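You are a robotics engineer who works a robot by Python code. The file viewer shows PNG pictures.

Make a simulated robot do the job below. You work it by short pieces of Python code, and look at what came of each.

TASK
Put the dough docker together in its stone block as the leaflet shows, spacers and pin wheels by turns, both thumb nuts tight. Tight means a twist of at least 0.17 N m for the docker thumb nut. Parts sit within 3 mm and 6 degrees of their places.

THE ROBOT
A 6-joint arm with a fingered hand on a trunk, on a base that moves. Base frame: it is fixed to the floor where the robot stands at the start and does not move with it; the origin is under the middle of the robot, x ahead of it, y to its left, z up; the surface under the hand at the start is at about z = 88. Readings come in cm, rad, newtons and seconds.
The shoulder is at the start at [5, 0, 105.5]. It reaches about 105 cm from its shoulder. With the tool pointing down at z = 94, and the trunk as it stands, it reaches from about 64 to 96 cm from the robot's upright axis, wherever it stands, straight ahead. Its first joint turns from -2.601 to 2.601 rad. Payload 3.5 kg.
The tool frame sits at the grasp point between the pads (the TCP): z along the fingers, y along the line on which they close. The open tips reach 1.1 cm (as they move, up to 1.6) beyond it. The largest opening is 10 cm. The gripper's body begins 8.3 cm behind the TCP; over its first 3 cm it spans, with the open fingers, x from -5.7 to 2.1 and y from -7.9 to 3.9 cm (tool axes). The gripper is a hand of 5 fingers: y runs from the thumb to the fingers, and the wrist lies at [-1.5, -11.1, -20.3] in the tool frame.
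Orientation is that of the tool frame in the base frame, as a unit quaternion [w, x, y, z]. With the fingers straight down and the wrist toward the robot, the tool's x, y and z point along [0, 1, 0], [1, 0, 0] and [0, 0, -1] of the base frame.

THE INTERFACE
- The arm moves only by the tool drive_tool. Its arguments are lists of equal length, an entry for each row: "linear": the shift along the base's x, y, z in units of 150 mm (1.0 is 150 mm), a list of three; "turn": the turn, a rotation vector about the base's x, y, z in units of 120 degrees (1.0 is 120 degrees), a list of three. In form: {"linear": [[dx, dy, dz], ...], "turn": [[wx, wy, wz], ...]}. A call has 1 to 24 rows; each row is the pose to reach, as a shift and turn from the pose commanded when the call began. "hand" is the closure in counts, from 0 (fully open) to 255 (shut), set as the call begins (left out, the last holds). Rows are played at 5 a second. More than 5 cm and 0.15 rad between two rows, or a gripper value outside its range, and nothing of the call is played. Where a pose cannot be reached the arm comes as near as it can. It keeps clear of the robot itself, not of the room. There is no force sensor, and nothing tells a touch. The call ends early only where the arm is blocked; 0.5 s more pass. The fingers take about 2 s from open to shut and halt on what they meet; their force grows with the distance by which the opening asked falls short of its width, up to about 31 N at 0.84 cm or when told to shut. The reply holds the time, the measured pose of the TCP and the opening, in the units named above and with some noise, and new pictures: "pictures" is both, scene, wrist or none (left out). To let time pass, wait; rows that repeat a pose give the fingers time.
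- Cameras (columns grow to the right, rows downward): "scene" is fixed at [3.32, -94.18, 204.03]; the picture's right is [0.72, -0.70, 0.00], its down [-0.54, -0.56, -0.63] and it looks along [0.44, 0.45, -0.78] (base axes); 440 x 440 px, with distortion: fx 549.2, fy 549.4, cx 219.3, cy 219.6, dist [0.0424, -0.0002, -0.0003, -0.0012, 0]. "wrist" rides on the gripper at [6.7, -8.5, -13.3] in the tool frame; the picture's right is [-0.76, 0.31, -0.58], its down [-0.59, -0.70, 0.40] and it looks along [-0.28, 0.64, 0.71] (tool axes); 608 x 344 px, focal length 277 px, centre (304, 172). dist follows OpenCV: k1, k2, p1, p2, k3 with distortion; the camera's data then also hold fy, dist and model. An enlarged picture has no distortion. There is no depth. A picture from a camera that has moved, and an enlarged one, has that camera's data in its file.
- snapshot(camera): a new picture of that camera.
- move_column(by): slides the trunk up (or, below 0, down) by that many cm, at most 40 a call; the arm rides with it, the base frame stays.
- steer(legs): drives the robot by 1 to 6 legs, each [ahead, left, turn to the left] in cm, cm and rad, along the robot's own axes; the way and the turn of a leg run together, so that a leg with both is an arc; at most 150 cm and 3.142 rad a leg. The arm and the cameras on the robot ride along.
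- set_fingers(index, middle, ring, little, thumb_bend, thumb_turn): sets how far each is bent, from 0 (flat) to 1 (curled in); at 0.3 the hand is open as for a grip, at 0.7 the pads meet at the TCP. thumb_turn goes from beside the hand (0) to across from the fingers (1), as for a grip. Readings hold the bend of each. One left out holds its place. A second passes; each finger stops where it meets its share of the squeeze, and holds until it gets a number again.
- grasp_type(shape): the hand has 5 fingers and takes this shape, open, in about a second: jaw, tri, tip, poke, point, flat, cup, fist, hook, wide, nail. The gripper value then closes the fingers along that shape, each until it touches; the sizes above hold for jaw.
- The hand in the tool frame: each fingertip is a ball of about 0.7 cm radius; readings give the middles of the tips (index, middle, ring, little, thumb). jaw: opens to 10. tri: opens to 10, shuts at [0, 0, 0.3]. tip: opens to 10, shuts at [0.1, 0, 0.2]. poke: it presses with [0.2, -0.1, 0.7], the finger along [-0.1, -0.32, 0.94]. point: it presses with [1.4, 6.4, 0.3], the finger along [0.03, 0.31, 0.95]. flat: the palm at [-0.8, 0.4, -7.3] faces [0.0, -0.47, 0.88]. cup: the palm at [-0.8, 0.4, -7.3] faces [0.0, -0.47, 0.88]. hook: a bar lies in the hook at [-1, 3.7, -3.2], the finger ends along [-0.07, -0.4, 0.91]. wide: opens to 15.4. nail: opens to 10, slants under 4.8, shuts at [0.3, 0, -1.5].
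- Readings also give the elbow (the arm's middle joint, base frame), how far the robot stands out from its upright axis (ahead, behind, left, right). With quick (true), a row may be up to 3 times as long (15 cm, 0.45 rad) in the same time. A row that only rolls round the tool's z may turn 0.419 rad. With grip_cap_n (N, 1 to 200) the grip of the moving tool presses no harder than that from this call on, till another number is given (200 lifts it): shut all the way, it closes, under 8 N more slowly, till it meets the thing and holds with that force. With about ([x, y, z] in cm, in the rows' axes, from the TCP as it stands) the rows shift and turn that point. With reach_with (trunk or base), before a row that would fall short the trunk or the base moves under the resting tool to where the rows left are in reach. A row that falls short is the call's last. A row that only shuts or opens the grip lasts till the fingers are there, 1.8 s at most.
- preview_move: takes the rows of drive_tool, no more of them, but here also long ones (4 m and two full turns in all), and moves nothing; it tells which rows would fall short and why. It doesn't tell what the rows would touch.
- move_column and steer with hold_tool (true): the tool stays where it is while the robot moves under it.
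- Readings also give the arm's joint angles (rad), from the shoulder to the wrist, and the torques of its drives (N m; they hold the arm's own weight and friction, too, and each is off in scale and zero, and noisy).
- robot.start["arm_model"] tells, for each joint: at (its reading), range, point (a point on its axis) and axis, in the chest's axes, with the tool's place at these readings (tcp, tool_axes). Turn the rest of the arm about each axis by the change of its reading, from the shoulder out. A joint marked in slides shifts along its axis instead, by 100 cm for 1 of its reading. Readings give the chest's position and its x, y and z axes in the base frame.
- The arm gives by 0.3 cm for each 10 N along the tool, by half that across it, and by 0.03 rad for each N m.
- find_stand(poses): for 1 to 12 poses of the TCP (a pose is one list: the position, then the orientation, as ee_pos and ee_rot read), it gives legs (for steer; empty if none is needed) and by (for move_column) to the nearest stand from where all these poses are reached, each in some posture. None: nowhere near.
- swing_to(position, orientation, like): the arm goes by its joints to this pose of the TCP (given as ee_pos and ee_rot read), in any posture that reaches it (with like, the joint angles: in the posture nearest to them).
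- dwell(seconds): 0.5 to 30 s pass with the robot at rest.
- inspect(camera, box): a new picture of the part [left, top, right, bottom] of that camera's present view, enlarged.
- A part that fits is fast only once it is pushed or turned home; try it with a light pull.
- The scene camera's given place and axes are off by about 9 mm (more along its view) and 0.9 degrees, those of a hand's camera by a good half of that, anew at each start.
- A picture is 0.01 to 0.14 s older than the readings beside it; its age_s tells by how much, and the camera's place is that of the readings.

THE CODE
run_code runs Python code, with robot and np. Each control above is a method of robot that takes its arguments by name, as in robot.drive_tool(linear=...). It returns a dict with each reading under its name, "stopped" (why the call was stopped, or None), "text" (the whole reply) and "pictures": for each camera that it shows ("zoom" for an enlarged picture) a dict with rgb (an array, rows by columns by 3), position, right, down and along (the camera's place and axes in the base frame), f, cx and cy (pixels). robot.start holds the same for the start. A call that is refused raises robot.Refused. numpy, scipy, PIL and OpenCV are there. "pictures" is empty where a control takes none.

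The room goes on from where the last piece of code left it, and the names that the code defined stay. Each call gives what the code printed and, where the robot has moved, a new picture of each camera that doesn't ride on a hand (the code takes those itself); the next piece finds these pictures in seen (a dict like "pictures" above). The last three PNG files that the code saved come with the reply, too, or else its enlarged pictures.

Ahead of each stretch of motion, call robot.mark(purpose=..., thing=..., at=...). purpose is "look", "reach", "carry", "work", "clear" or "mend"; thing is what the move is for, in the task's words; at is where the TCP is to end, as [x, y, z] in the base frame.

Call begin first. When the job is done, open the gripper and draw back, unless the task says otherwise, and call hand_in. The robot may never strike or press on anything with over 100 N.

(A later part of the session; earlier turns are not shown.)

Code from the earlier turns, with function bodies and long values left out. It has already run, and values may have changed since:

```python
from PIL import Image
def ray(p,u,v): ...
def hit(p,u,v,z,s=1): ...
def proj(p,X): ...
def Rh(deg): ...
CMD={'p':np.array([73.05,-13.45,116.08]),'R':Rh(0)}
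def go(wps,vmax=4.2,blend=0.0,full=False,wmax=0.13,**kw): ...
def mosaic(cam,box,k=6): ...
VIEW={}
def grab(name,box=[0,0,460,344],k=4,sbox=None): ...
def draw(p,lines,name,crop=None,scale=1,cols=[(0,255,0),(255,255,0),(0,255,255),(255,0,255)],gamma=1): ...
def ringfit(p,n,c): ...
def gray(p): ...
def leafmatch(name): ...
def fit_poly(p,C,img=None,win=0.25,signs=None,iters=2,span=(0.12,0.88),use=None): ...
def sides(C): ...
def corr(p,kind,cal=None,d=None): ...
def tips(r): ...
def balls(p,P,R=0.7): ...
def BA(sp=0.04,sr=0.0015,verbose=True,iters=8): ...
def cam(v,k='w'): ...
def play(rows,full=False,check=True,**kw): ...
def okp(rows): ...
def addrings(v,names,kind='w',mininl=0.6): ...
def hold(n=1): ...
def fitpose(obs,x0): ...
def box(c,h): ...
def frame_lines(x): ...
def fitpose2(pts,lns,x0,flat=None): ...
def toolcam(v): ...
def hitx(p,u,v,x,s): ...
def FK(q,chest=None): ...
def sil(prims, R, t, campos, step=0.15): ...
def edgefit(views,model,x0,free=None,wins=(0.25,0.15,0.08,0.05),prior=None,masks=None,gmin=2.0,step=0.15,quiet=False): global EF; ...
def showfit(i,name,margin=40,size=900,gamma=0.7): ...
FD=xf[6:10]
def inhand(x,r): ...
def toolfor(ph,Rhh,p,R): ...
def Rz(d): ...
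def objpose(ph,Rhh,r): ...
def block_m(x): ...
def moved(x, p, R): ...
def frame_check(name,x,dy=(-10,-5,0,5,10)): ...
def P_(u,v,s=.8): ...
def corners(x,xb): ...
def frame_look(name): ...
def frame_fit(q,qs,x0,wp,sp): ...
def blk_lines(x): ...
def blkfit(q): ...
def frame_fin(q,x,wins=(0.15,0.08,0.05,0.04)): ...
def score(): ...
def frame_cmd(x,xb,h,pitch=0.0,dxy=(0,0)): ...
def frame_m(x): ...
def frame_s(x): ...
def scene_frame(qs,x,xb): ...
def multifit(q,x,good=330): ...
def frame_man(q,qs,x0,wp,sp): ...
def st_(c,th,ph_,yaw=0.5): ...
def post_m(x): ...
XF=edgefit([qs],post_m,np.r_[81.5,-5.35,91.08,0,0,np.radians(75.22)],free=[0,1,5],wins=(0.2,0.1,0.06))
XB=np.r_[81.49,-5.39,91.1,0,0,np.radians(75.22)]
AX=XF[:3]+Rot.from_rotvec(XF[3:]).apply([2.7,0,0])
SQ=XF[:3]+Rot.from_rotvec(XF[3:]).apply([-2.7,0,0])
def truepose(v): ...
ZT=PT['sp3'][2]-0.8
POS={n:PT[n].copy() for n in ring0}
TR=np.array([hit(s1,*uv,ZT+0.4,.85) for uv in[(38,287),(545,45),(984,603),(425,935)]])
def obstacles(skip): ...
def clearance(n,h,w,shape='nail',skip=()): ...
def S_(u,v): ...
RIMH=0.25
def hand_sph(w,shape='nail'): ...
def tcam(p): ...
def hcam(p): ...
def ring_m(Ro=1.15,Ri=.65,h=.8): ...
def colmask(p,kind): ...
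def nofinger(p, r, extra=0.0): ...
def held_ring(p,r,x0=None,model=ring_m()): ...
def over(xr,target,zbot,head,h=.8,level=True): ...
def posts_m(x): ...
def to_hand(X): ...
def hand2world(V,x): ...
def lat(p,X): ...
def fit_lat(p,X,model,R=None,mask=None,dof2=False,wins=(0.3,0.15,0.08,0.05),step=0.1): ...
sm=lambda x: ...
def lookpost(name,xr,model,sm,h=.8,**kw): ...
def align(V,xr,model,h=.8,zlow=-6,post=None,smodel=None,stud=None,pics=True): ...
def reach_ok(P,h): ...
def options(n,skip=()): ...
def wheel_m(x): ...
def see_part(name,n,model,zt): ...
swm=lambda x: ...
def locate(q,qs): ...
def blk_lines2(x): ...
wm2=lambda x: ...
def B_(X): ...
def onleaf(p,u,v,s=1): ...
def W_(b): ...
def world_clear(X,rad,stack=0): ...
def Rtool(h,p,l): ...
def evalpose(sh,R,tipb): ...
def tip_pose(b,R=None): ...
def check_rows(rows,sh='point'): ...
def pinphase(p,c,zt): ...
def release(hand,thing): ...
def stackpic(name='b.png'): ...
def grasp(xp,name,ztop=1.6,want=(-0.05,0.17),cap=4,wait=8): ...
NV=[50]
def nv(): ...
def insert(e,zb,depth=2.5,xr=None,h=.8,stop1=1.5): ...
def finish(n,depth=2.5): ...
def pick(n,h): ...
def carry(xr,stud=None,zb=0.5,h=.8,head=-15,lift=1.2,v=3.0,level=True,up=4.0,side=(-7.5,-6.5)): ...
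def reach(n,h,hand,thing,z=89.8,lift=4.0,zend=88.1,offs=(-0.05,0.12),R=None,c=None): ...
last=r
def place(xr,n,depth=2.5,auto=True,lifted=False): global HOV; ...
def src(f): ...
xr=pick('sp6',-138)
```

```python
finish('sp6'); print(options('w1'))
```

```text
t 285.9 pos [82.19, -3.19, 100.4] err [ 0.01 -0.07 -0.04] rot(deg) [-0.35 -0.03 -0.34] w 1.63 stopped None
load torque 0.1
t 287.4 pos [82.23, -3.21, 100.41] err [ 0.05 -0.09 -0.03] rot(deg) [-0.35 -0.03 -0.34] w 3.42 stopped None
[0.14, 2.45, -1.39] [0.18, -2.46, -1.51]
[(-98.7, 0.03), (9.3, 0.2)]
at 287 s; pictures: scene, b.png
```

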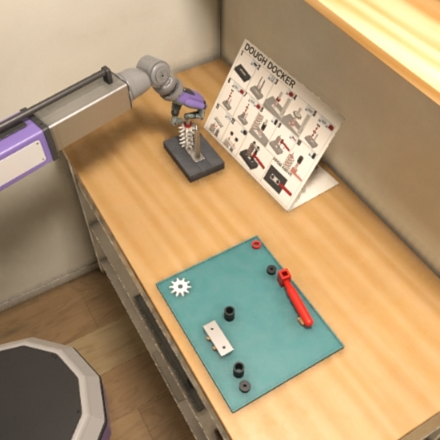

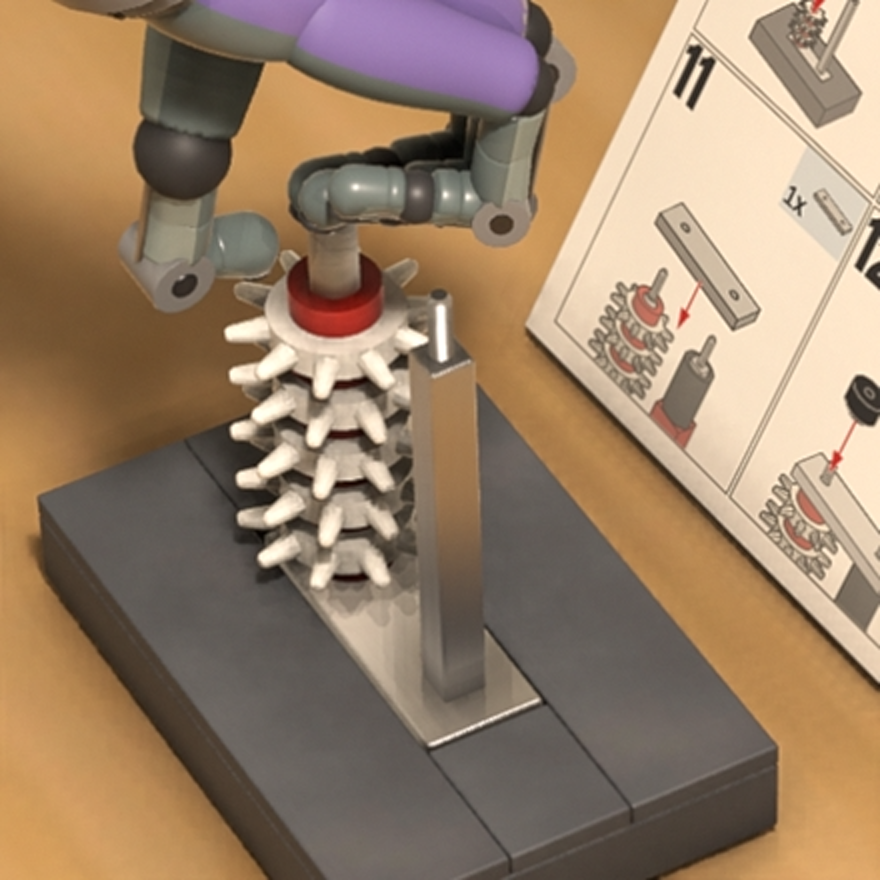

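```python
xr=pick('w1',9.3)
```

```text
t 291.7 pos [47.45, -36.64, 89.83] err [-0.13 -0.12  0.03] rot(deg) [-0.16 -0.01 -0.38] w 4.61 stopped None
19 [0.1, 3.17, -1.39] [0.12, -3.0, -1.32] 13.75
part in hand [ 0.07  0.2  -0.13] expected [-0.05  0.12 -0.07] score 266
gap angle -0.019756246159104762
t 292.7 pos [47.55, -36.56, 88.27] err [ 0.06 -0.07  0.26] rot(deg) [-0.25  0.06 -0.38] w 4.6 stopped None
contact torque 4.3
t 294.8 pos [47.59, -36.57, 88.2] err [ 0.1  -0.08  0.19] rot(deg) [-0.15 -0.17  0.19] w 3.47 stopped None
[0.25, 2.48, -1.39] [0.21, -2.5, -1.53] 3.2
edges [276] inl 0.99 med 0.004 sd [0.011, 0.008, 0.015, 0.002, 0.002]
in hand [0.19 0.16 1.51] tilt [0.77 1.51]
at 295 s; pictures: scene, a.png, b.png
```

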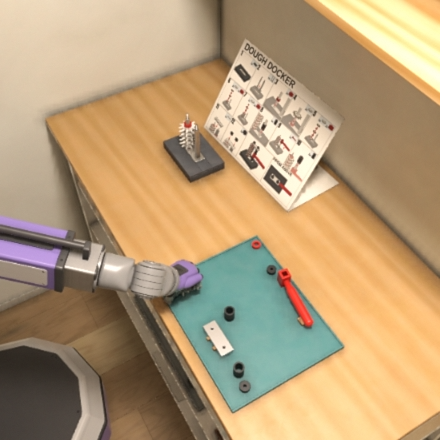

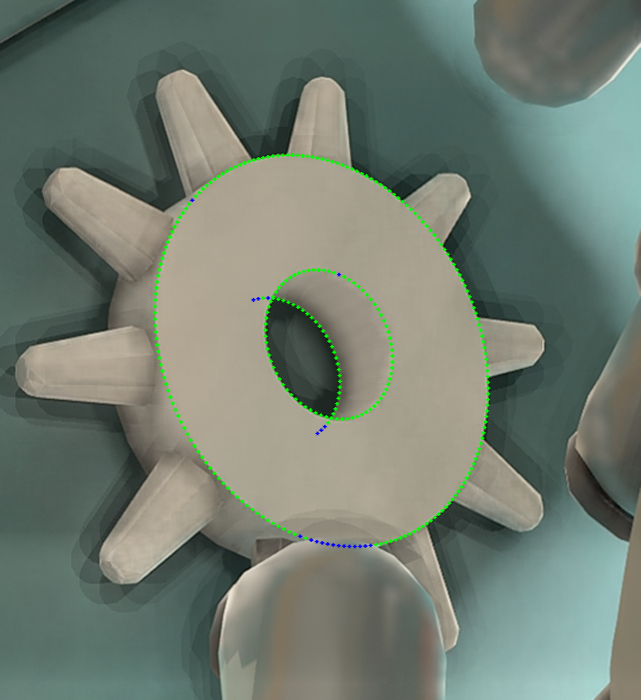

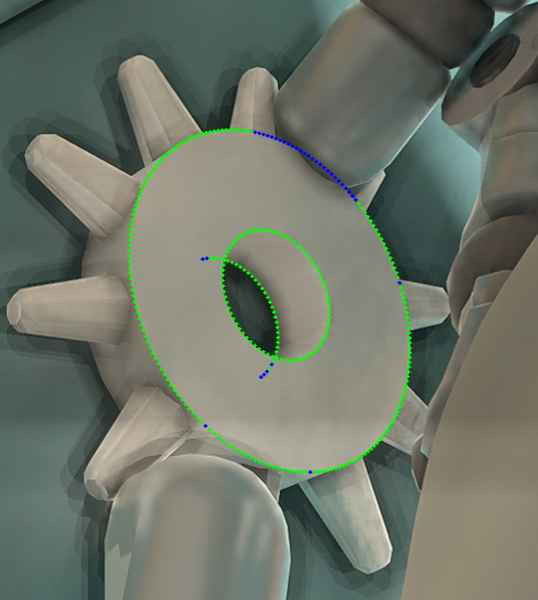

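```python
place(xr,'w1',auto=False)
```

```text
t 300.0 pos [82.25, -2.89, 103.36] err [0.17 0.02 0.01] rot(deg) [-0.11  0.16  0.04] w 3.38 stopped None
[0.15, 2.39, -1.35] [0.21, -2.5, -1.53] 16.89
edges [272] inl 0.94 med 0.005 sd [0.012, 0.009, 0.016, 0.002, 0.002]
in hand [0.22 0.13 1.43] tilt [2.23 3.09]
lat w 0.105 s -0.069 offset [0.11 0.03] bottom z 0.32 0.39 scores 18 10 33 tilt [0.09 1.17] axle s 0.057
at 300 s; pictures: scene, c.png
```

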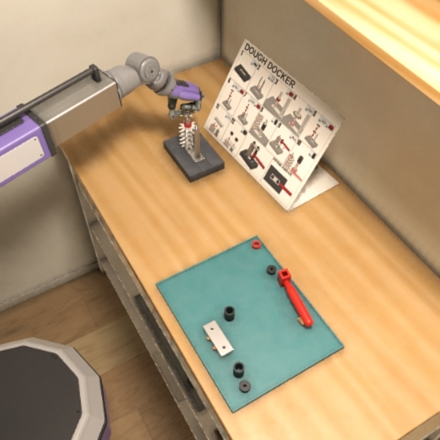

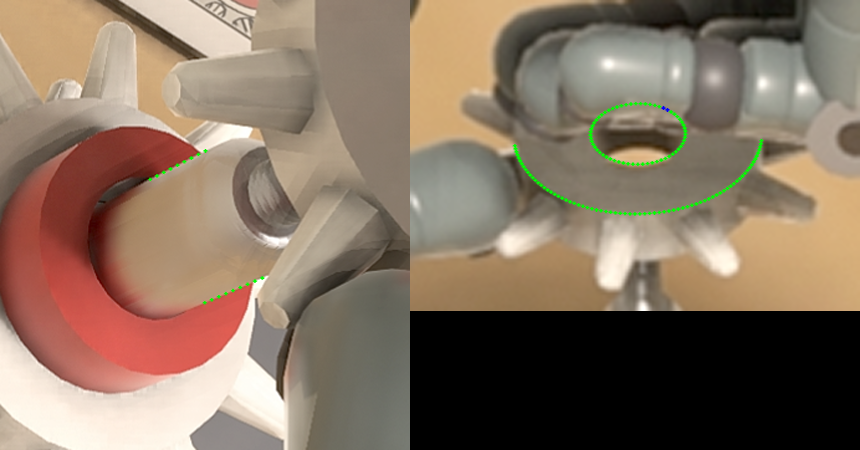

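```python
finish('w1'); print(options('sp1')); print(TR,RIMH)
uv=proj(corr(seen['scene'],'s'),POS['sp1']); p=mosaic('scene',[int(uv[0]-36),int(uv[1]-25),int(uv[0]+37),int(uv[1]+48)]); draw(corr(p,'s'),[],'a.png',scale=2);
```

```text
t 301.3 pos [82.09, -2.9, 100.44] err [ 0.12  0.04 -0.04] rot(deg) [-0.11  0.16  0.04] w 3.38 stopped None
load torque -0.1
t 302.3 pos [82.08, -2.9, 100.45] err [ 0.11  0.04 -0.03] rot(deg) [-0.11  0.16  0.04] w 4.68 stopped None
[0.12, 3.13, -1.5] [0.08, -3.11, -1.24]
[(-126.0, -0.22), (-123.0, -0.22), (-120.0, -0.22), (-117.0, -0.22), (-114.0, -0.22), (-111.0, -0.22), (-108.0, -0.22), (-105.0, -0.22), (-102.0, -0.22), (-99.0, -0.22), (-96.0, -0.22), (-93.0, -0.22), (-90.0, -0.22), (-87.0, -0.22), (-84.0, -0.22), (-81.0, -0.21), (-78.0, -0.21), (-75.0, -0.19), (-72.0, -0.21), (-69.0, -0.25), (-66.0, -0.25), (-63.0, -0.25), (-60.0, -0.25), (-57.0, -0.24), (-54.0, -0.19), (-51.0, -0.17), (-48.0, -0.15), (-45.0, -0.14), (-42.0, -0.12), (-39.0, -0.08), (-36.0, -0.07), (-33.0, -0.04), (-30.0, -0.02), (-27.0, -0.01), (-24.0, 0.02), (-21.0, 0.02), (-18.0, 0.03), (-15.0, 0.03), (-12.0, 0.03), (-9.0, 0.03), (-6.0, 0.01), (-3.0, -0.0), (0.0, -0.02), (3.0, -0.05), (6.0, -0.06), (9.0, -0.1), (12.0, -0.12), (15.0, -0.14), (18.0, -0.16), (21.0, -0.17), (24.0, -0.21), (27.0, -0.24)]
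[[ 44.14 -31.79  89.33]
 [ 72.26 -39.22  89.33]
 [ 63.03 -74.18  89.33]
 [ 34.73 -66.86  89.33]] 0.25
at 302 s; pictures: scene, b.png, a.png
```

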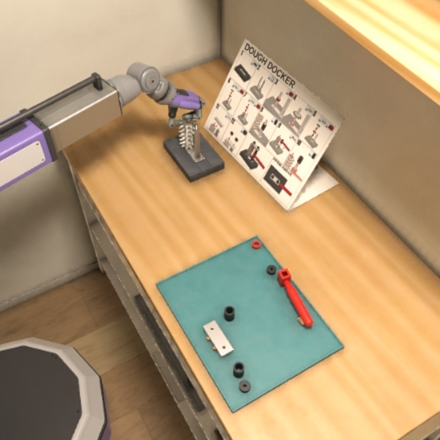

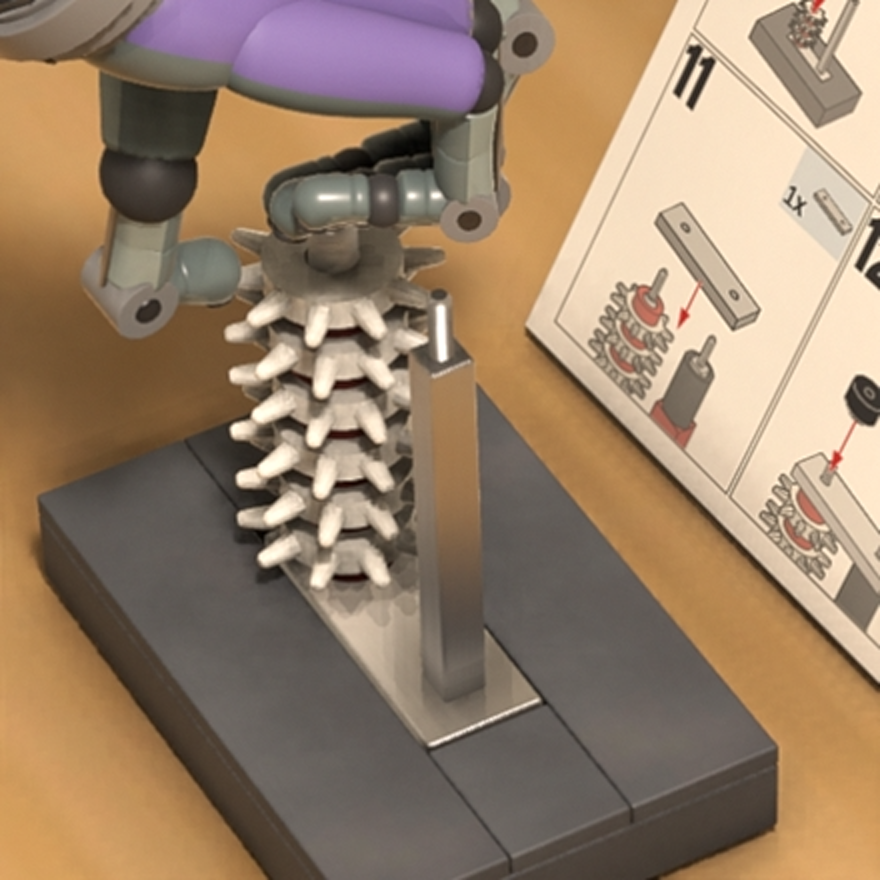

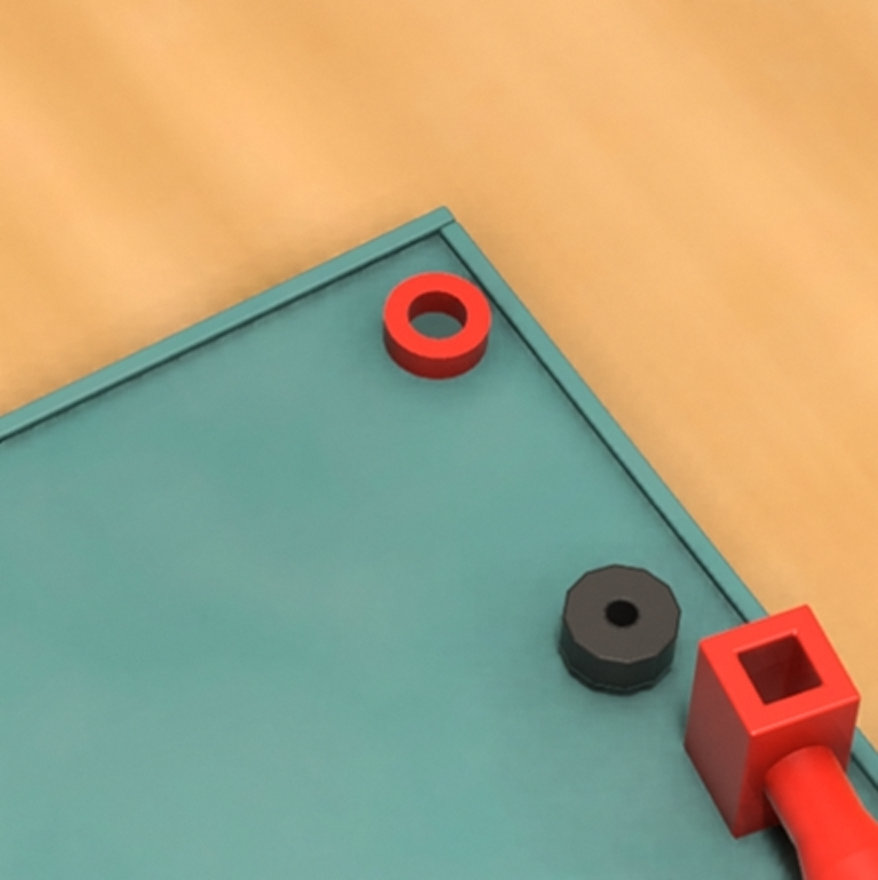

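```python
reach('sp1',-15,176,'spacer',offs=(0.2,0.12)); xp=see_part(nv(),'sp1',ring_m(),ZT+.8)
V=VIEW['v%d'%NV[0]]; draw(V['w'],[],'b.png',scale=1);
```

```text
t 306.8 pos [70.23, -41.2, 89.83] err [ 0.21 -0.15  0.03] rot(deg) [-0.16  0.02  0.21] w 3.14 stopped None
17 [0.27, 2.19, -1.42] [0.21, -2.45, -1.46] 17.71
part in hand [ 0.03  0.29 -0.06] expected [ 0.2   0.12 -0.07] score 279
at 307 s; pictures: scene, a.png, b.png
```

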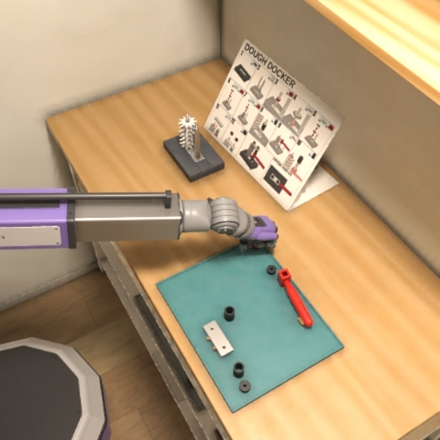

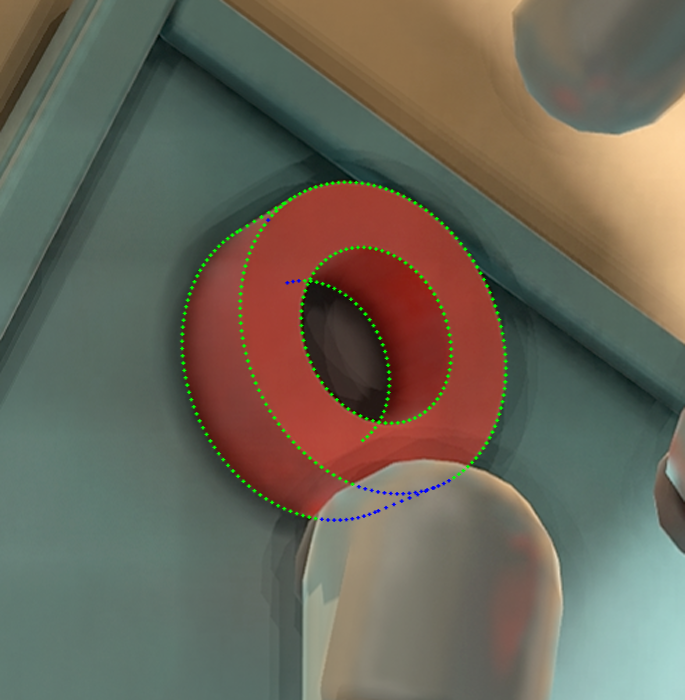

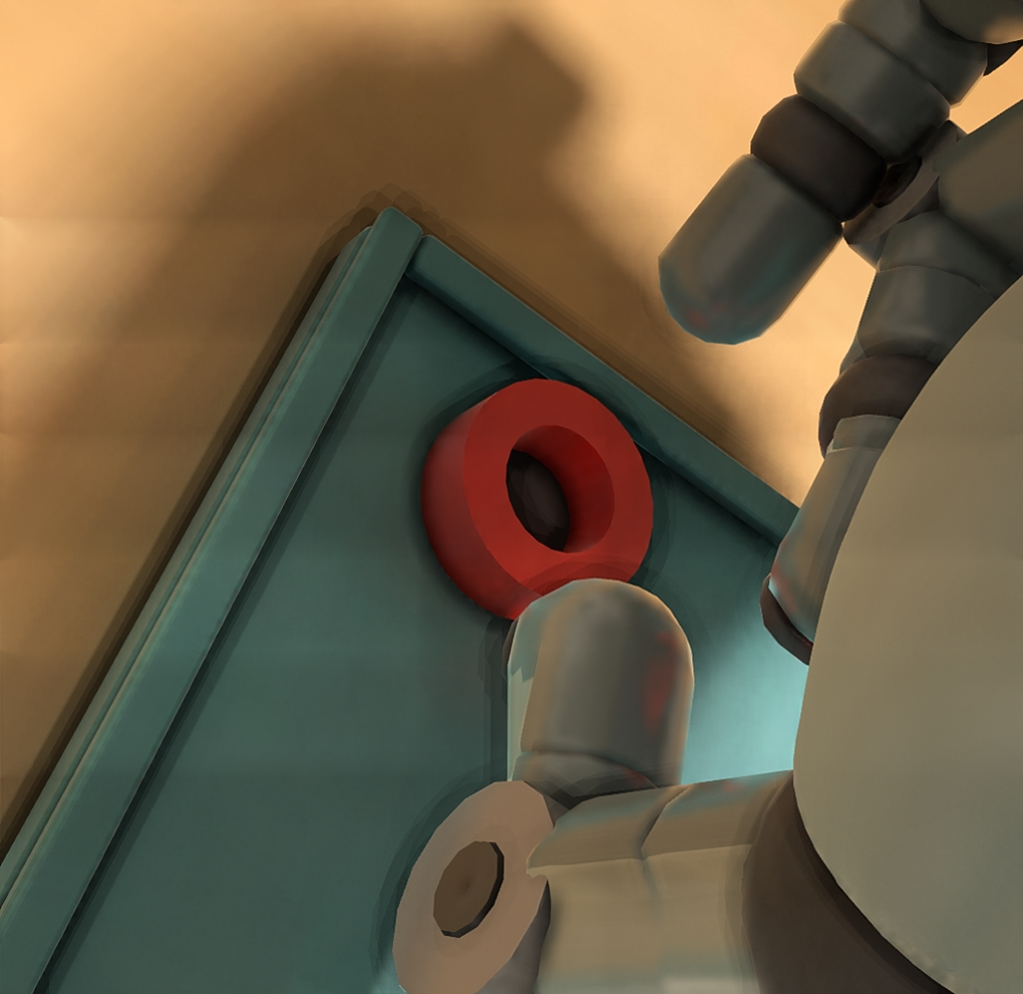

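```python
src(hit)
h=hcam(V['w']); zf=xp[2]-.8
o,d=ray(h,405,272); B=o+d*(zf-o[2])/d[2]; print('corner floor',B-[xp[0],xp[1],0])
for hh in(.15,.2,.25,.3,.4,.5): print(hh,proj(h,B+[0,0,hh]))
o,d=ray(h,783,541); print(o+d*(zf-o[2])/d[2]-[xp[0],xp[1],0])
im=draw(V['w'],[],None,crop=[340,180,540,380],scale=4.5,gamma=0.6); Image.fromarray(im).save('a.png')
```

```text
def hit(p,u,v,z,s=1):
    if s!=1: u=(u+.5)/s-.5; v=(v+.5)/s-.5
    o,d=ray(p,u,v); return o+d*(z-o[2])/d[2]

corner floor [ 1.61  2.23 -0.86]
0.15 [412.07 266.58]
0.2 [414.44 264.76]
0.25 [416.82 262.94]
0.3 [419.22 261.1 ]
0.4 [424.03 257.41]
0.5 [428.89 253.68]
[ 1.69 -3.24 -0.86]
at 307 s; pictures: a.png
```

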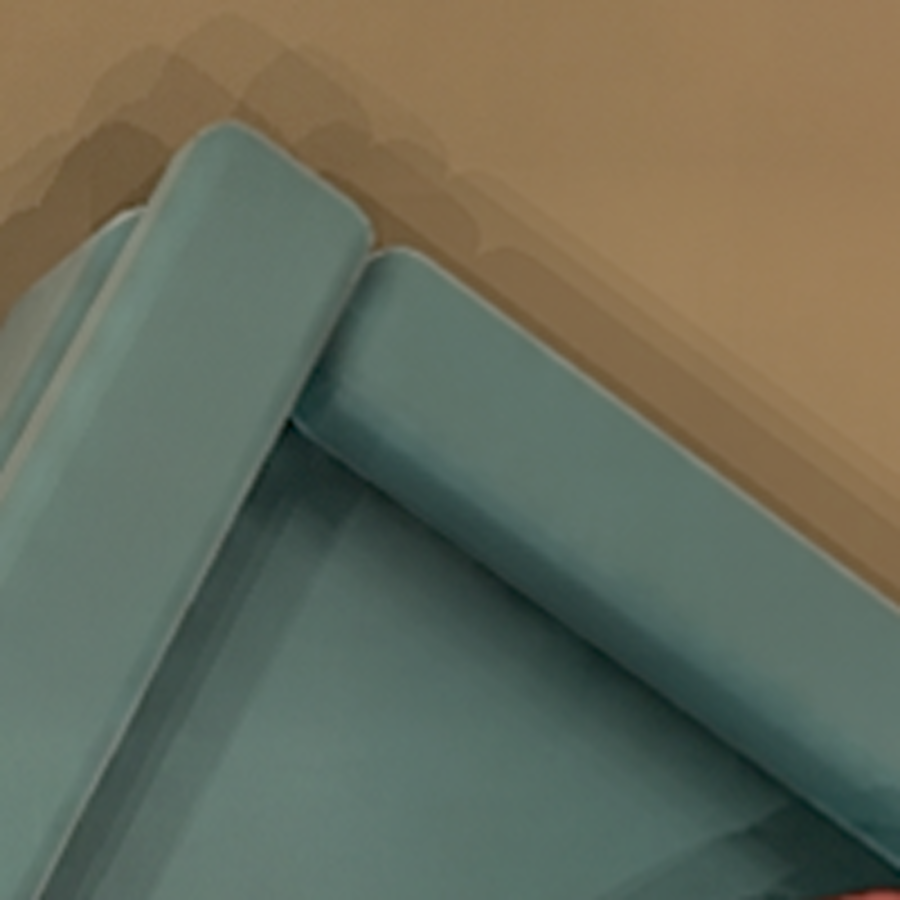

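```python
Q=CMD['R']*Rh(0).inv(); p0=CMD['p'].copy(); t0=last['joint torques'][1]
A=p0+Q.apply([xp[0]-0.15,xp[1]-0.25,0])+[0,0,-(1.25-xp[2])]
r=go([(A+[0,0,0.7],None),(A,None),(A+Q.apply([-1.75,0,0]),None,0.45)],vmax=0.6); print(t0-r['joint torques'][1],r['fingertips'][0],r['fingertips'][4])
V=grab(nv(),box=[205,125,375,290],k=6); xq=held_ring(V['w'],last,np.r_[0.55,0.25,1.25,0,0,0]); showfit(0,'a.png',size=800,margin=200);
```

```text
t 308.5 pos [68.38, -40.48, 88.52] err [0.15 0.05 0.03] rot(deg) [-0.23  0.11  0.21] w 3.14 stopped None
0.370000000000001 [0.27, 2.19, -1.42] [0.21, -2.45, -1.46]
edges [296] inl 0.99 med 0.003 sd [0.011, 0.007, 0.015, 0.003, 0.003]
in hand [0.53 0.16 1.21] tilt [ 0.23 -0.2 ]
at 309 s; pictures: scene, a.png
```

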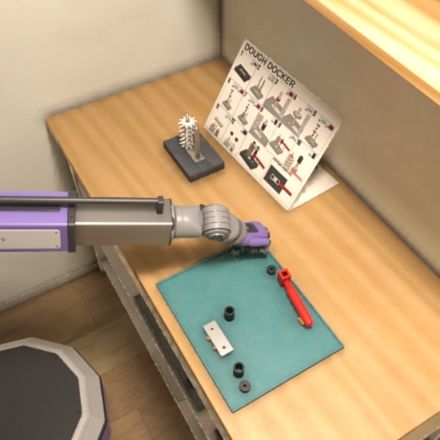

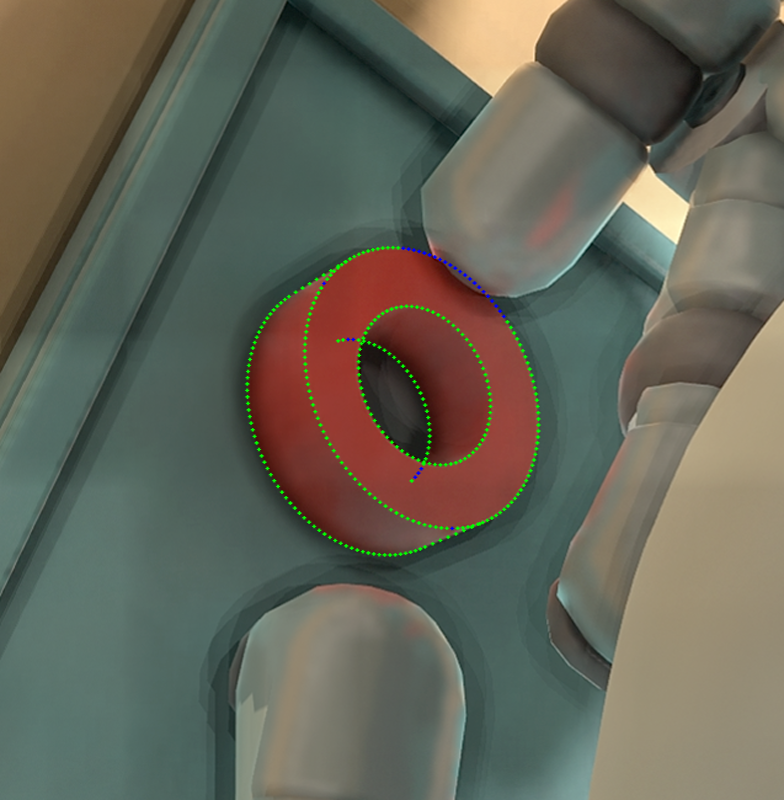

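```python
V=grasp(xq,nv(),ztop=1.62,want=(0.0,0.19),cap=4)
xr=held_ring(V['w'],last,np.r_[0,0.14,1.5,0,0,0],ring_m()); showfit(0,'b.png',size=600,margin=130);
```

```text
t 309.2 pos [68.86, -40.78, 88.2] err [ 0.13 -0.08  0.12] rot(deg) [-0.16  0.02  0.05] w 3.1 stopped None
contact torque 1.6
t 311.6 pos [68.84, -40.76, 88.22] err [ 0.11 -0.06  0.14] rot(deg) [-0.16  0.02  0.21] w 1.63 stopped None
[0.27, 1.47, -1.41] [0.3, -1.71, -1.5] 2.2
edges [209] inl 0.98 med 0.003 sd [0.013, 0.009, 0.018, 0.003, 0.004]
in hand [-0.05  0.16  1.52] tilt [ 0.21 -1.93]
at 312 s; pictures: scene, b.png
```

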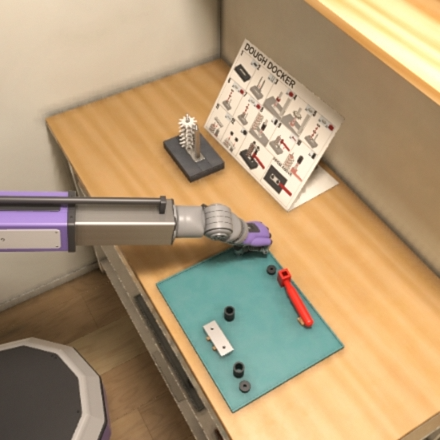

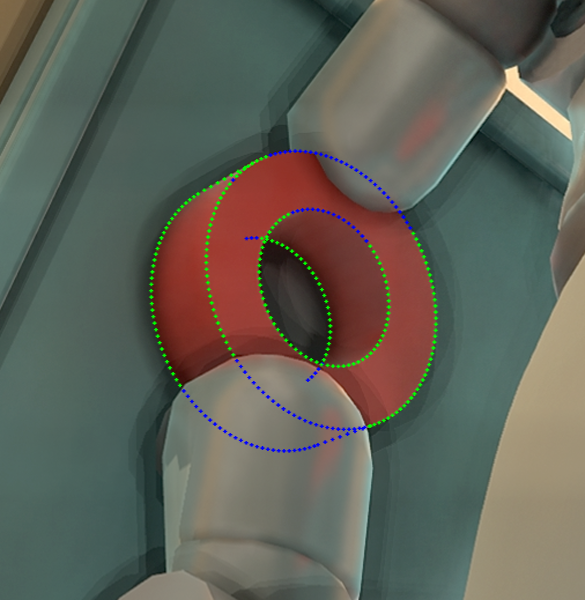

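```python
robot.mark(purpose='carry',thing='spacer',at=[float(AX[0]),float(AX[1]),100.4])
x=xr.copy(); x[3:5]=np.radians([0,-4.5]); x[2]=1.45
r=carry(x,lift=1.2); assert r['gripper_width']>1.2
HOV=lookpost(nv(),x,ring_m(),sm,post=lambda x:[('cyl',[0,0,-2.8],[0,0,-1.95],.6),('cyl',[0,0,-1.4],[0,0,-.8],.3)])
```

```text
rows 21 v 3.0
t 316.9 pos [82.31, -2.85, 103.3] err [ 0.13  0.02 -0.09] rot(deg) [-0.    0.16 -0.04] w 1.61 stopped None
[0.27, 1.47, -1.41] [0.3, -1.71, -1.5] 17.46
edges [203] inl 1.0 med 0.004 sd [0.014, 0.009, 0.019, 0.004, 0.004]
in hand [-0.07  0.14  1.41] tilt [-0.63 -5.03]
lat w 0.009 s -0.061 offset [ 0.04 -0.04] bottom z 0.55 0.46 scores 15 7 74 tilt [-0.87 -0.25] axle s 0.067
at 317 s; pictures: scene, c.png
```

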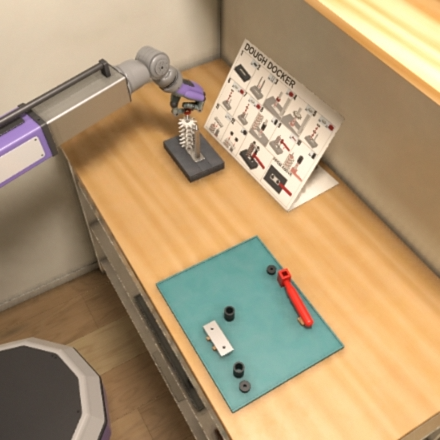

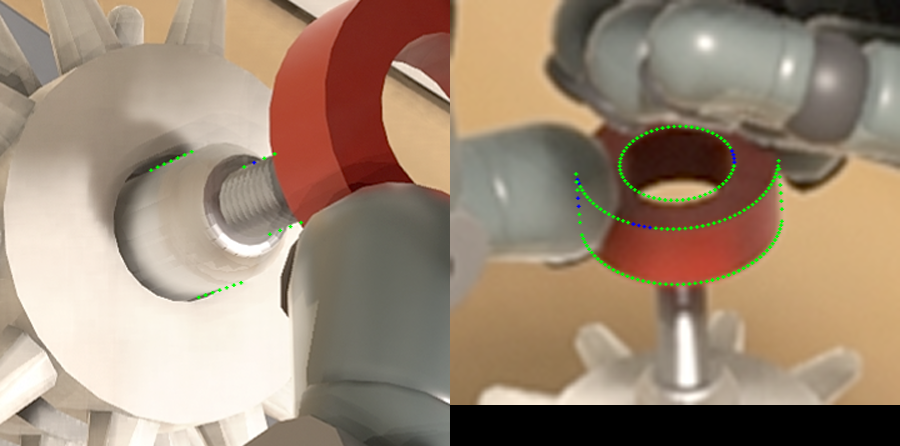

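```python
finish('sp1',depth=2.35)
SC2=corr(mosaic('scene',[195,295,268,400]),'s'); draw(SC2,[],'a.png',scale=1.6); print(SC2['rgb'].shape)
```

```text
t 318.2 pos [82.25, -2.92, 100.54] err [ 0.12 -0.09 -0.01] rot(deg) [-0.    0.16 -0.04] w 1.61 stopped None
load torque -0.0
t 320.0 pos [82.26, -2.91, 100.57] err [ 0.13 -0.08  0.02] rot(deg) [-0.    0.16 -0.04] w 3.57 stopped None
[0.22, 2.61, -1.45] [0.18, -2.63, -1.53]
(631, 440, 3)
at 320 s; pictures: scene, b.png, a.png
```

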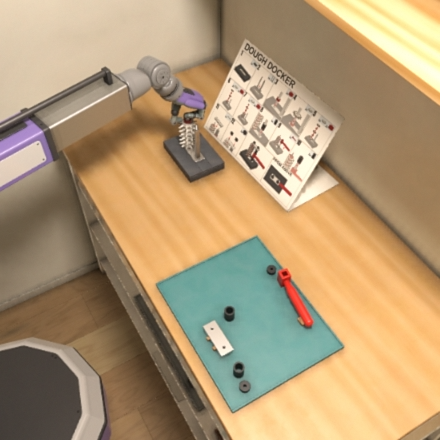

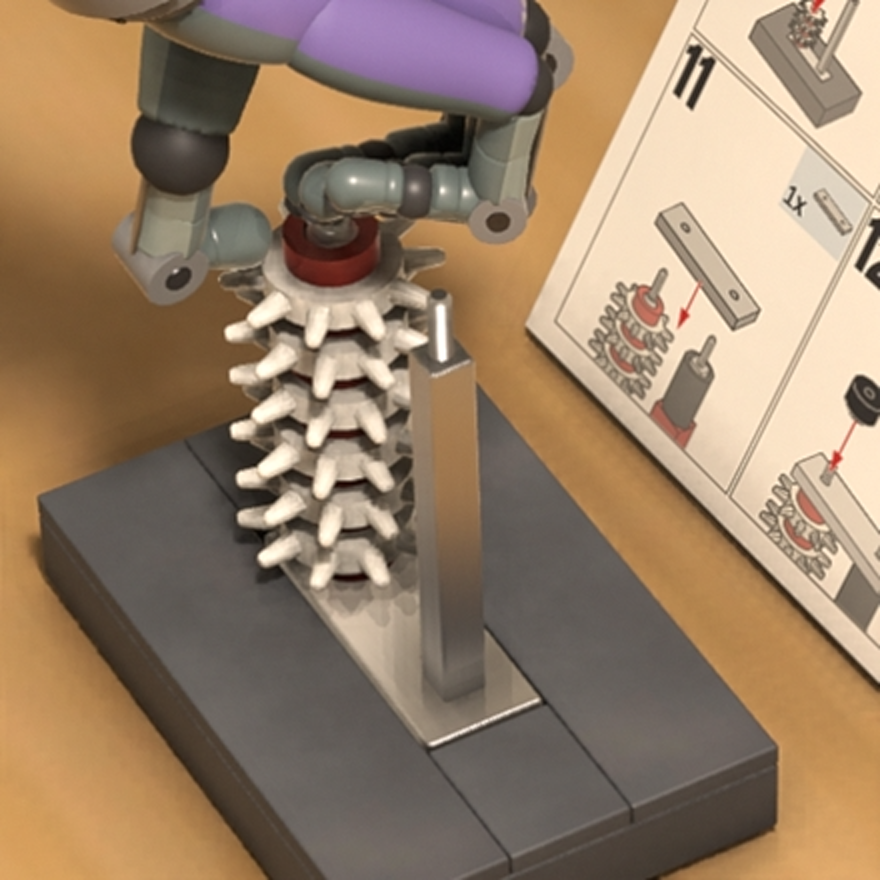

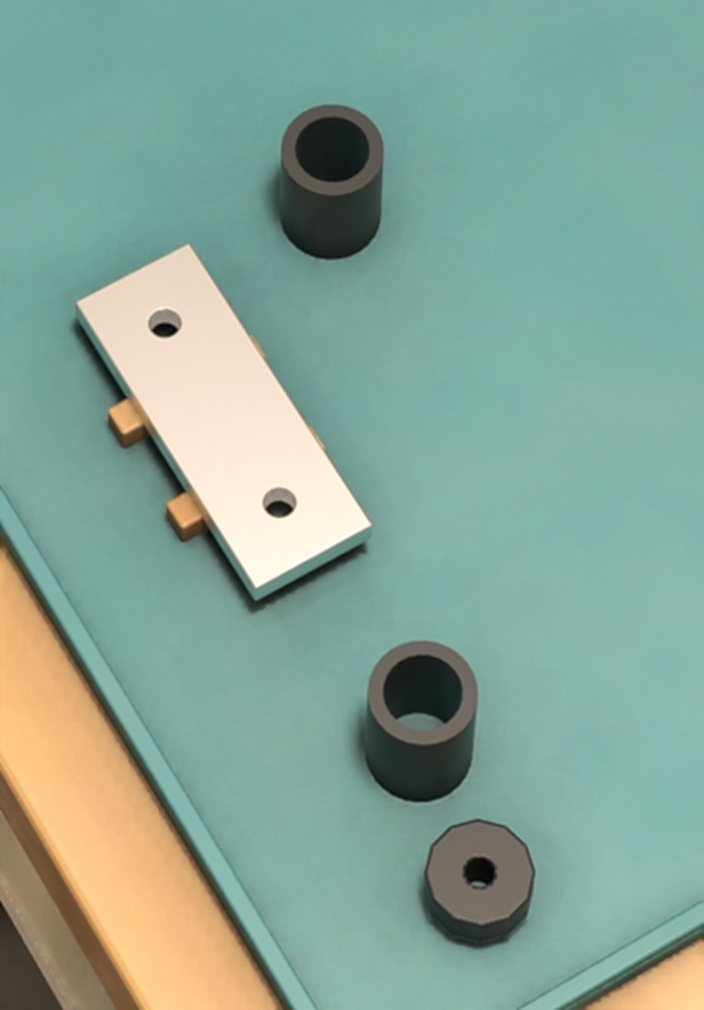

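```python
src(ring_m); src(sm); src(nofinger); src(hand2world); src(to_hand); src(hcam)
slm=lambda x:[('circ',[0,0,x[8]],x[6]),('circ',[0,0,x[8]],x[7]),('near',[0,0,0],x[6]),('cyl',[0,0,0],[0,0,x[8]],x[6])]
ims=[]
for n in('sl1','sl2'):
    x=edgefit([SC2],slm,np.r_[POS[n][:2],ZT,0,0,0,1.2,.9,3.3],free=[0,1,6,7,8],wins=(0.25,0.15,0.08,0.05),step=0.1,gmin=0.8); print(n,x); ims.append(showfit(0,None,size=500,margin=20))
    POS[n]=np.r_[x[:2],ZT+x[8]]
H=max(i.shape[0] for i in ims); Image.fromarray(np.hstack([np.pad(i,((0,H-i.shape[0]),(0,0),(0,0))) for i in ims])).save('a.png')
```

```text
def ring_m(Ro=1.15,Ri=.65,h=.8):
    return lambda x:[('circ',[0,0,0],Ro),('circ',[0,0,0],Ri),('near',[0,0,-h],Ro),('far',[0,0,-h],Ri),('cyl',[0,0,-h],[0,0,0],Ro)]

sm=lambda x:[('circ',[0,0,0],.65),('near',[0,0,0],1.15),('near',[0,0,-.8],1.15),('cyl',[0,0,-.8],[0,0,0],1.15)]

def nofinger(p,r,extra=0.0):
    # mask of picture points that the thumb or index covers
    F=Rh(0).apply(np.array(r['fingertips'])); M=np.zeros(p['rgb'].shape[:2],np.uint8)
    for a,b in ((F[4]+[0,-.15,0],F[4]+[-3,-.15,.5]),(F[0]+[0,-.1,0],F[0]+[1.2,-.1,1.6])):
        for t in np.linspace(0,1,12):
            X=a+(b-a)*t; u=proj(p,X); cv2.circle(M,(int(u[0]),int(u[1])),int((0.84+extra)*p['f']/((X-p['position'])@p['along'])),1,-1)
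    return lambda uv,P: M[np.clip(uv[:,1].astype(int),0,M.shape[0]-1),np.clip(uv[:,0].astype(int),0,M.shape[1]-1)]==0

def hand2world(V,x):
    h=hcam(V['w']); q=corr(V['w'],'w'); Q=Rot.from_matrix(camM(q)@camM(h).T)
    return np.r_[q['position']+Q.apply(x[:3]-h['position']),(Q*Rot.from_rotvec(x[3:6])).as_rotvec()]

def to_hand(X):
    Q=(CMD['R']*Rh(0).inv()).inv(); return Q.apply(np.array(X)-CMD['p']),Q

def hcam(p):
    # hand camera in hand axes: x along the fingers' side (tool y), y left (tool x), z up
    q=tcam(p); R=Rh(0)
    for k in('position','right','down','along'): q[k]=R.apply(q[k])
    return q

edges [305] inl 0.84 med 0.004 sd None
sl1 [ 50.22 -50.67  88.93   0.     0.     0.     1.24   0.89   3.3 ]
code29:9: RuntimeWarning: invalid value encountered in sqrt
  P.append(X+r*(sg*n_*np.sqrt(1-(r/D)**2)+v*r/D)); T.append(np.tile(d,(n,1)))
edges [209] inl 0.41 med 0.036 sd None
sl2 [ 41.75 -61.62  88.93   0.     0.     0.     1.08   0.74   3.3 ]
at 320 s; pictures: a.png
```

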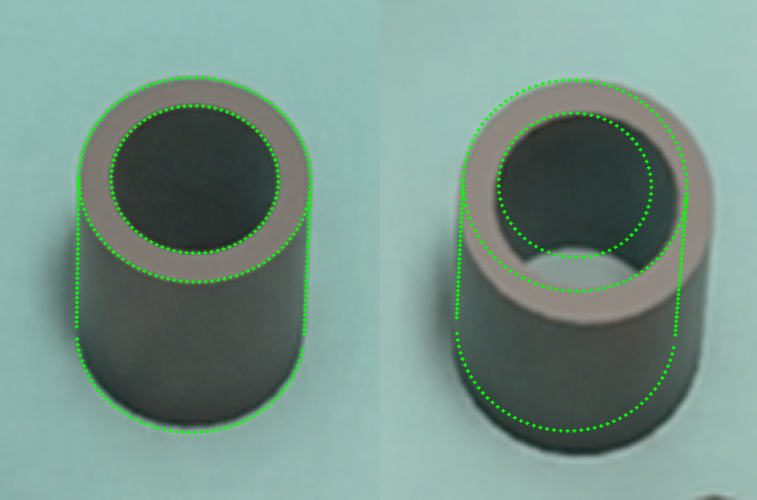

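```python
ims=[]
for n,c0 in(('sl1',[50.22,-50.67]),('sl2',[41.75,-61.85])):
    best=None
    for H_ in np.arange(3.1,3.45,.05):
        m=lambda x,H_=H_:[('circ',[0,0,H_],1.24),('circ',[0,0,H_],.89),('near',[0,0,0],1.24),('cyl',[0,0,0],[0,0,H_],1.24)]
        x=edgefit([SC2],m,np.r_[c0,ZT,0,0,0],free=[0,1],wins=(0.25,0.15,0.08,0.05),step=0.1,gmin=0.8,quiet=True); s=score(); print(n,round(H_,2),s,x[:2])
        if best is None or s>best[0]: best=(s,x,H_,showfit(0,None,size=500,margin=20))
    ims.append(best[3]); POS[n]=np.r_[best[1][:2],ZT+best[2]]
H=max(i.shape[0] for i in ims); Image.fromarray(np.hstack([np.pad(i,((0,H-i.shape[0]),(0,0),(0,0))) for i in ims])).save('a.png'); print(POS)
```

```text
sl1 3.1 229 [ 50.3 -50.6]
sl1 3.15 234 [ 50.28 -50.62]
sl1 3.2 281 [ 50.26 -50.64]
sl1 3.25 241 [ 50.24 -50.65]
sl1 3.3 233 [ 50.22 -50.67]
sl1 3.35 231 [ 50.2  -50.69]
sl1 3.4 230 [ 50.18 -50.71]
sl1 3.45 232 [ 50.16 -50.73]
sl2 3.1 237 [ 41.77 -61.75]
sl2 3.15 277 [ 41.76 -61.76]
sl2 3.2 284 [ 41.74 -61.77]
sl2 3.25 240 [ 41.73 -61.79]
sl2 3.3 236 [ 41.71 -61.8 ]
sl2 3.35 235 [ 41.69 -61.82]
sl2 3.4 236 [ 41.68 -61.83]
sl2 3.45 234 [ 41.66 -61.85]
{'sl1': array([ 50.26, -50.64,  92.13]), 'sl2': array([ 41.74, -61.77,  92.13]), 'n1': array([ 66.94, -49.19,  90.23]), 'n2': array([ 40.23, -65.1 ,  90.23]), 'hub': array([ 66.72, -53.3 ,  92.83]), 'hend': array([ 61.24, -66.01,  90.93]), 'ph1': array([ 44.75, -50.44,  90.43]), 'ph2': array([ 43.42, -55.68,  90.43])}
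at 320 s; pictures: a.png
```

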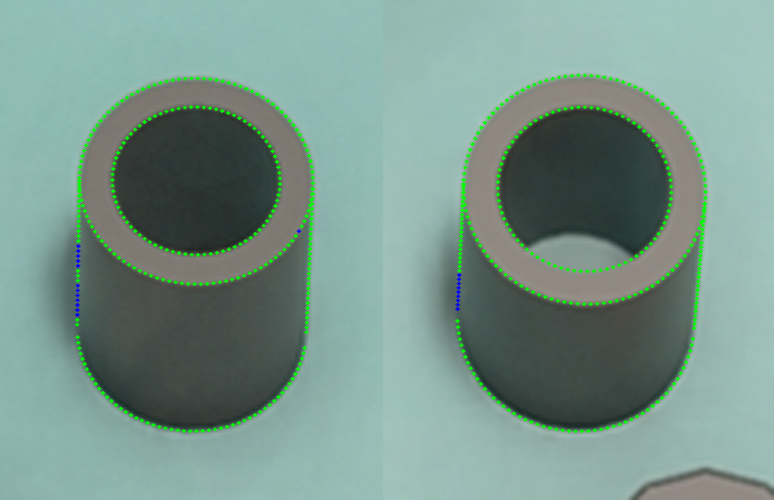

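```python
def clear2(n,h,w,tz,shape='nail',skip=()):
    S=hand_sph(w,shape); c=np.array([.18,0,0]) if shape=='nail' else np.zeros(3)
    X=np.r_[POS[n][:2],tz]+Rh(h).apply(S[:,:3]-c); O=obstacles([n]+list(skip))
    dr=np.maximum(np.linalg.norm(X[:,None,:2]-O[None,:,:2],axis=2)-O[None,:,2],0); dz=np.maximum(X[:,None,2]-O[None,:,3],0)
    return (np.hypot(dr,dz)-S[:,3:4]).min()
for n in('sl1','sl2'): print(n,[(h,round(float(clear2(n,h,3.6,ZT+3.2-2.1)),2)) for h in range(-90,16,15) if reach_ok(np.r_[POS[n][:2],90],h)])
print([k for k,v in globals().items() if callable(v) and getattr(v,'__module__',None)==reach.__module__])
print(XF,XB,FD,SQ,AX)
```

```text
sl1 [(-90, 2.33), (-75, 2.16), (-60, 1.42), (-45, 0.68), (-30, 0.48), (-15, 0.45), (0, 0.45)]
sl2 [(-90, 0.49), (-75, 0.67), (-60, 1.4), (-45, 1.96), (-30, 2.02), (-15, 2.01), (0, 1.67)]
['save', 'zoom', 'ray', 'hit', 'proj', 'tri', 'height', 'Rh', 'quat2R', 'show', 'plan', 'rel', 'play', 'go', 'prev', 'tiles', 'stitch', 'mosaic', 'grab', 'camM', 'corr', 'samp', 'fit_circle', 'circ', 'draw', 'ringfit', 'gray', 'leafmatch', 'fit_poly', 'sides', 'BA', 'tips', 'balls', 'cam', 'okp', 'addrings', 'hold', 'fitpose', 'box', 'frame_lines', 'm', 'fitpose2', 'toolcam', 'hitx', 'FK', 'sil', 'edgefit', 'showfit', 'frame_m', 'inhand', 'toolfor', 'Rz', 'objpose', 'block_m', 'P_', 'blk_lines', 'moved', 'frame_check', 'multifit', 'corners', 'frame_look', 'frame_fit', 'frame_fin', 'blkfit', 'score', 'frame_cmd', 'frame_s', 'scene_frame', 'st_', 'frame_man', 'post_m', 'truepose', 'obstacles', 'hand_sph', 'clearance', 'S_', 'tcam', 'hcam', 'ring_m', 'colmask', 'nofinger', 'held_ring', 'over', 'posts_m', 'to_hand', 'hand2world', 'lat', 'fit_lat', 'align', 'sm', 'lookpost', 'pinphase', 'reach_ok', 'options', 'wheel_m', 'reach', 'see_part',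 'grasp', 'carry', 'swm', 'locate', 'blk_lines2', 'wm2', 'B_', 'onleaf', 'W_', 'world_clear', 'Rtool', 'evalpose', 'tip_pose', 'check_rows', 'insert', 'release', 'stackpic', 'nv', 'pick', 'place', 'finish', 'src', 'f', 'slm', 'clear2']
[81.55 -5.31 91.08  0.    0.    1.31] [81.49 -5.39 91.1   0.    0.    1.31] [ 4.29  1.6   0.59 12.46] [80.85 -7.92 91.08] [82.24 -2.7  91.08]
at 320 s; pictures: none, as the robot has not moved
```

```python
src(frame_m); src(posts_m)
sleeve_m=lambda x:[('circ',[0,0,0],1.24),('circ',[0,0,0],.89),('near',[0,0,-3.2],1.24),('cyl',[0,0,-3.2],[0,0,0],1.24)]
def see2(n,model,zt,box=[190,135,375,315]):
    V=grab(nv(),box=box,k=6); h=hcam(V['w']); x0,Q=to_hand(np.r_[POS[n][:2],zt]); best=None
    for dx,dy in((0,0),(.2,0),(-.2,0),(0,.2),(0,-.2)):
        x=edgefit([h],model,np.r_[x0+[dx,dy,0],0,0,0],free=[0,1,2],wins=(0.25,0.12,0.06,0.04),masks=[nofinger(h,last)],step=0.08,gmin=0.8,quiet=True); s=score()
        if best is None or s>best[0]: best=(s,x,showfit(0,None,size=700,margin=130),EF[0][2][2].sum())
    s,x,im,nn=best; Image.fromarray(im).save('a.png'); print('part in hand',x[:3],'expected',x0,'score',s,nn); return x
reach('sl1',-55,164,'sleeve',z=92.1,zend=90.0,offs=(-0.05,0.17)); xp=see2('sl1',sleeve_m,ZT+3.2)
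```

```text
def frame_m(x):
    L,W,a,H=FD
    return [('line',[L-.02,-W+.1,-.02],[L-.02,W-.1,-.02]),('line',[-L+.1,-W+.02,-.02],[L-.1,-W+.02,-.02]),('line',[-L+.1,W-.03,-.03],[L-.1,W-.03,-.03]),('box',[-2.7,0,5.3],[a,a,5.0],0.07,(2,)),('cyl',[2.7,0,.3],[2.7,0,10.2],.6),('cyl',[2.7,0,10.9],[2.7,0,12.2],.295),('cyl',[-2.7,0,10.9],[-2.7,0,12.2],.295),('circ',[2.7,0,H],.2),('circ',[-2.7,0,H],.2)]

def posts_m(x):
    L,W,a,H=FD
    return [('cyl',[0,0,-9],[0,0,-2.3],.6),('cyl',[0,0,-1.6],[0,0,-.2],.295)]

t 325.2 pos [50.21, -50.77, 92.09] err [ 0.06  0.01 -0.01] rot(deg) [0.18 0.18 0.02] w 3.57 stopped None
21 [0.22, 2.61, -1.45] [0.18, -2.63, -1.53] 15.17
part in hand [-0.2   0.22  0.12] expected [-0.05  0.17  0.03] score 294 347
at 325 s; pictures: scene, a.png
```

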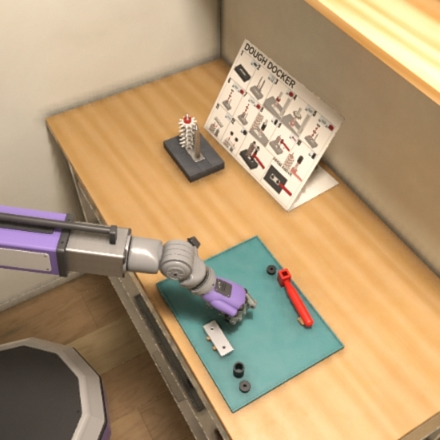

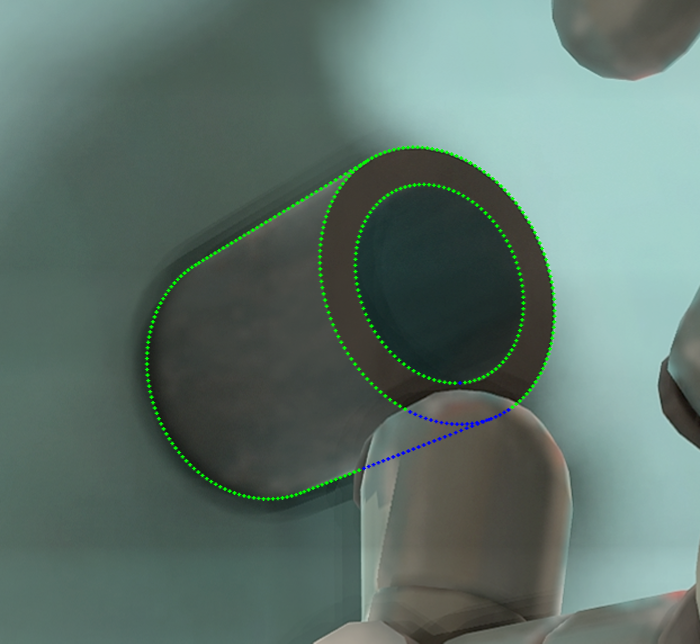

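```python
Q=CMD['R']*Rh(0).inv(); d=Q.apply([xp[0]-0.03,xp[1]-0.2,0]); dz=2.2-xp[2]; t0=last['joint torques'][1]
r=go([(CMD['p']+d+[0,0,-0.5],None),(CMD['p']+d+[0,0,-dz],None)],vmax=0.8); print('contact torque',round(t0-r['joint torques'][1],1))
r=play(hold(8),hand=255,grip_cap_n=4,check=False); print(r['fingertips'][0],r['fingertips'][4],round(t0-r['joint torques'][1],1))
V=grab(nv(),box=[215,130,380,295],k=6); xr=held_ring(V['w'],last,np.r_[0,0.2,2.2,0,0,0],sleeve_m); showfit(0,'b.png',size=800,margin=150);
```

```text
t 326.3 pos [50.1, -50.62, 90.0] err [ 0.07 -0.04 -0.02] rot(deg) [0.18 0.18 0.02] w 3.57 stopped None
contact torque 0.4
t 328.9 pos [50.11, -50.6, 90.0] err [ 0.08 -0.02 -0.02] rot(deg) [0.18 0.18 0.02] w 1.97 stopped None
[0.4, 1.73, -1.38] [0.25, -1.86, -1.51] 0.5
edges [273] inl 0.96 med 0.005 sd [0.008, 0.006, 0.011, 0.002, 0.002]
in hand [-0.18  0.22  2.26] tilt [ 0.99 -2.25]
at 329 s; pictures: scene, b.png
```

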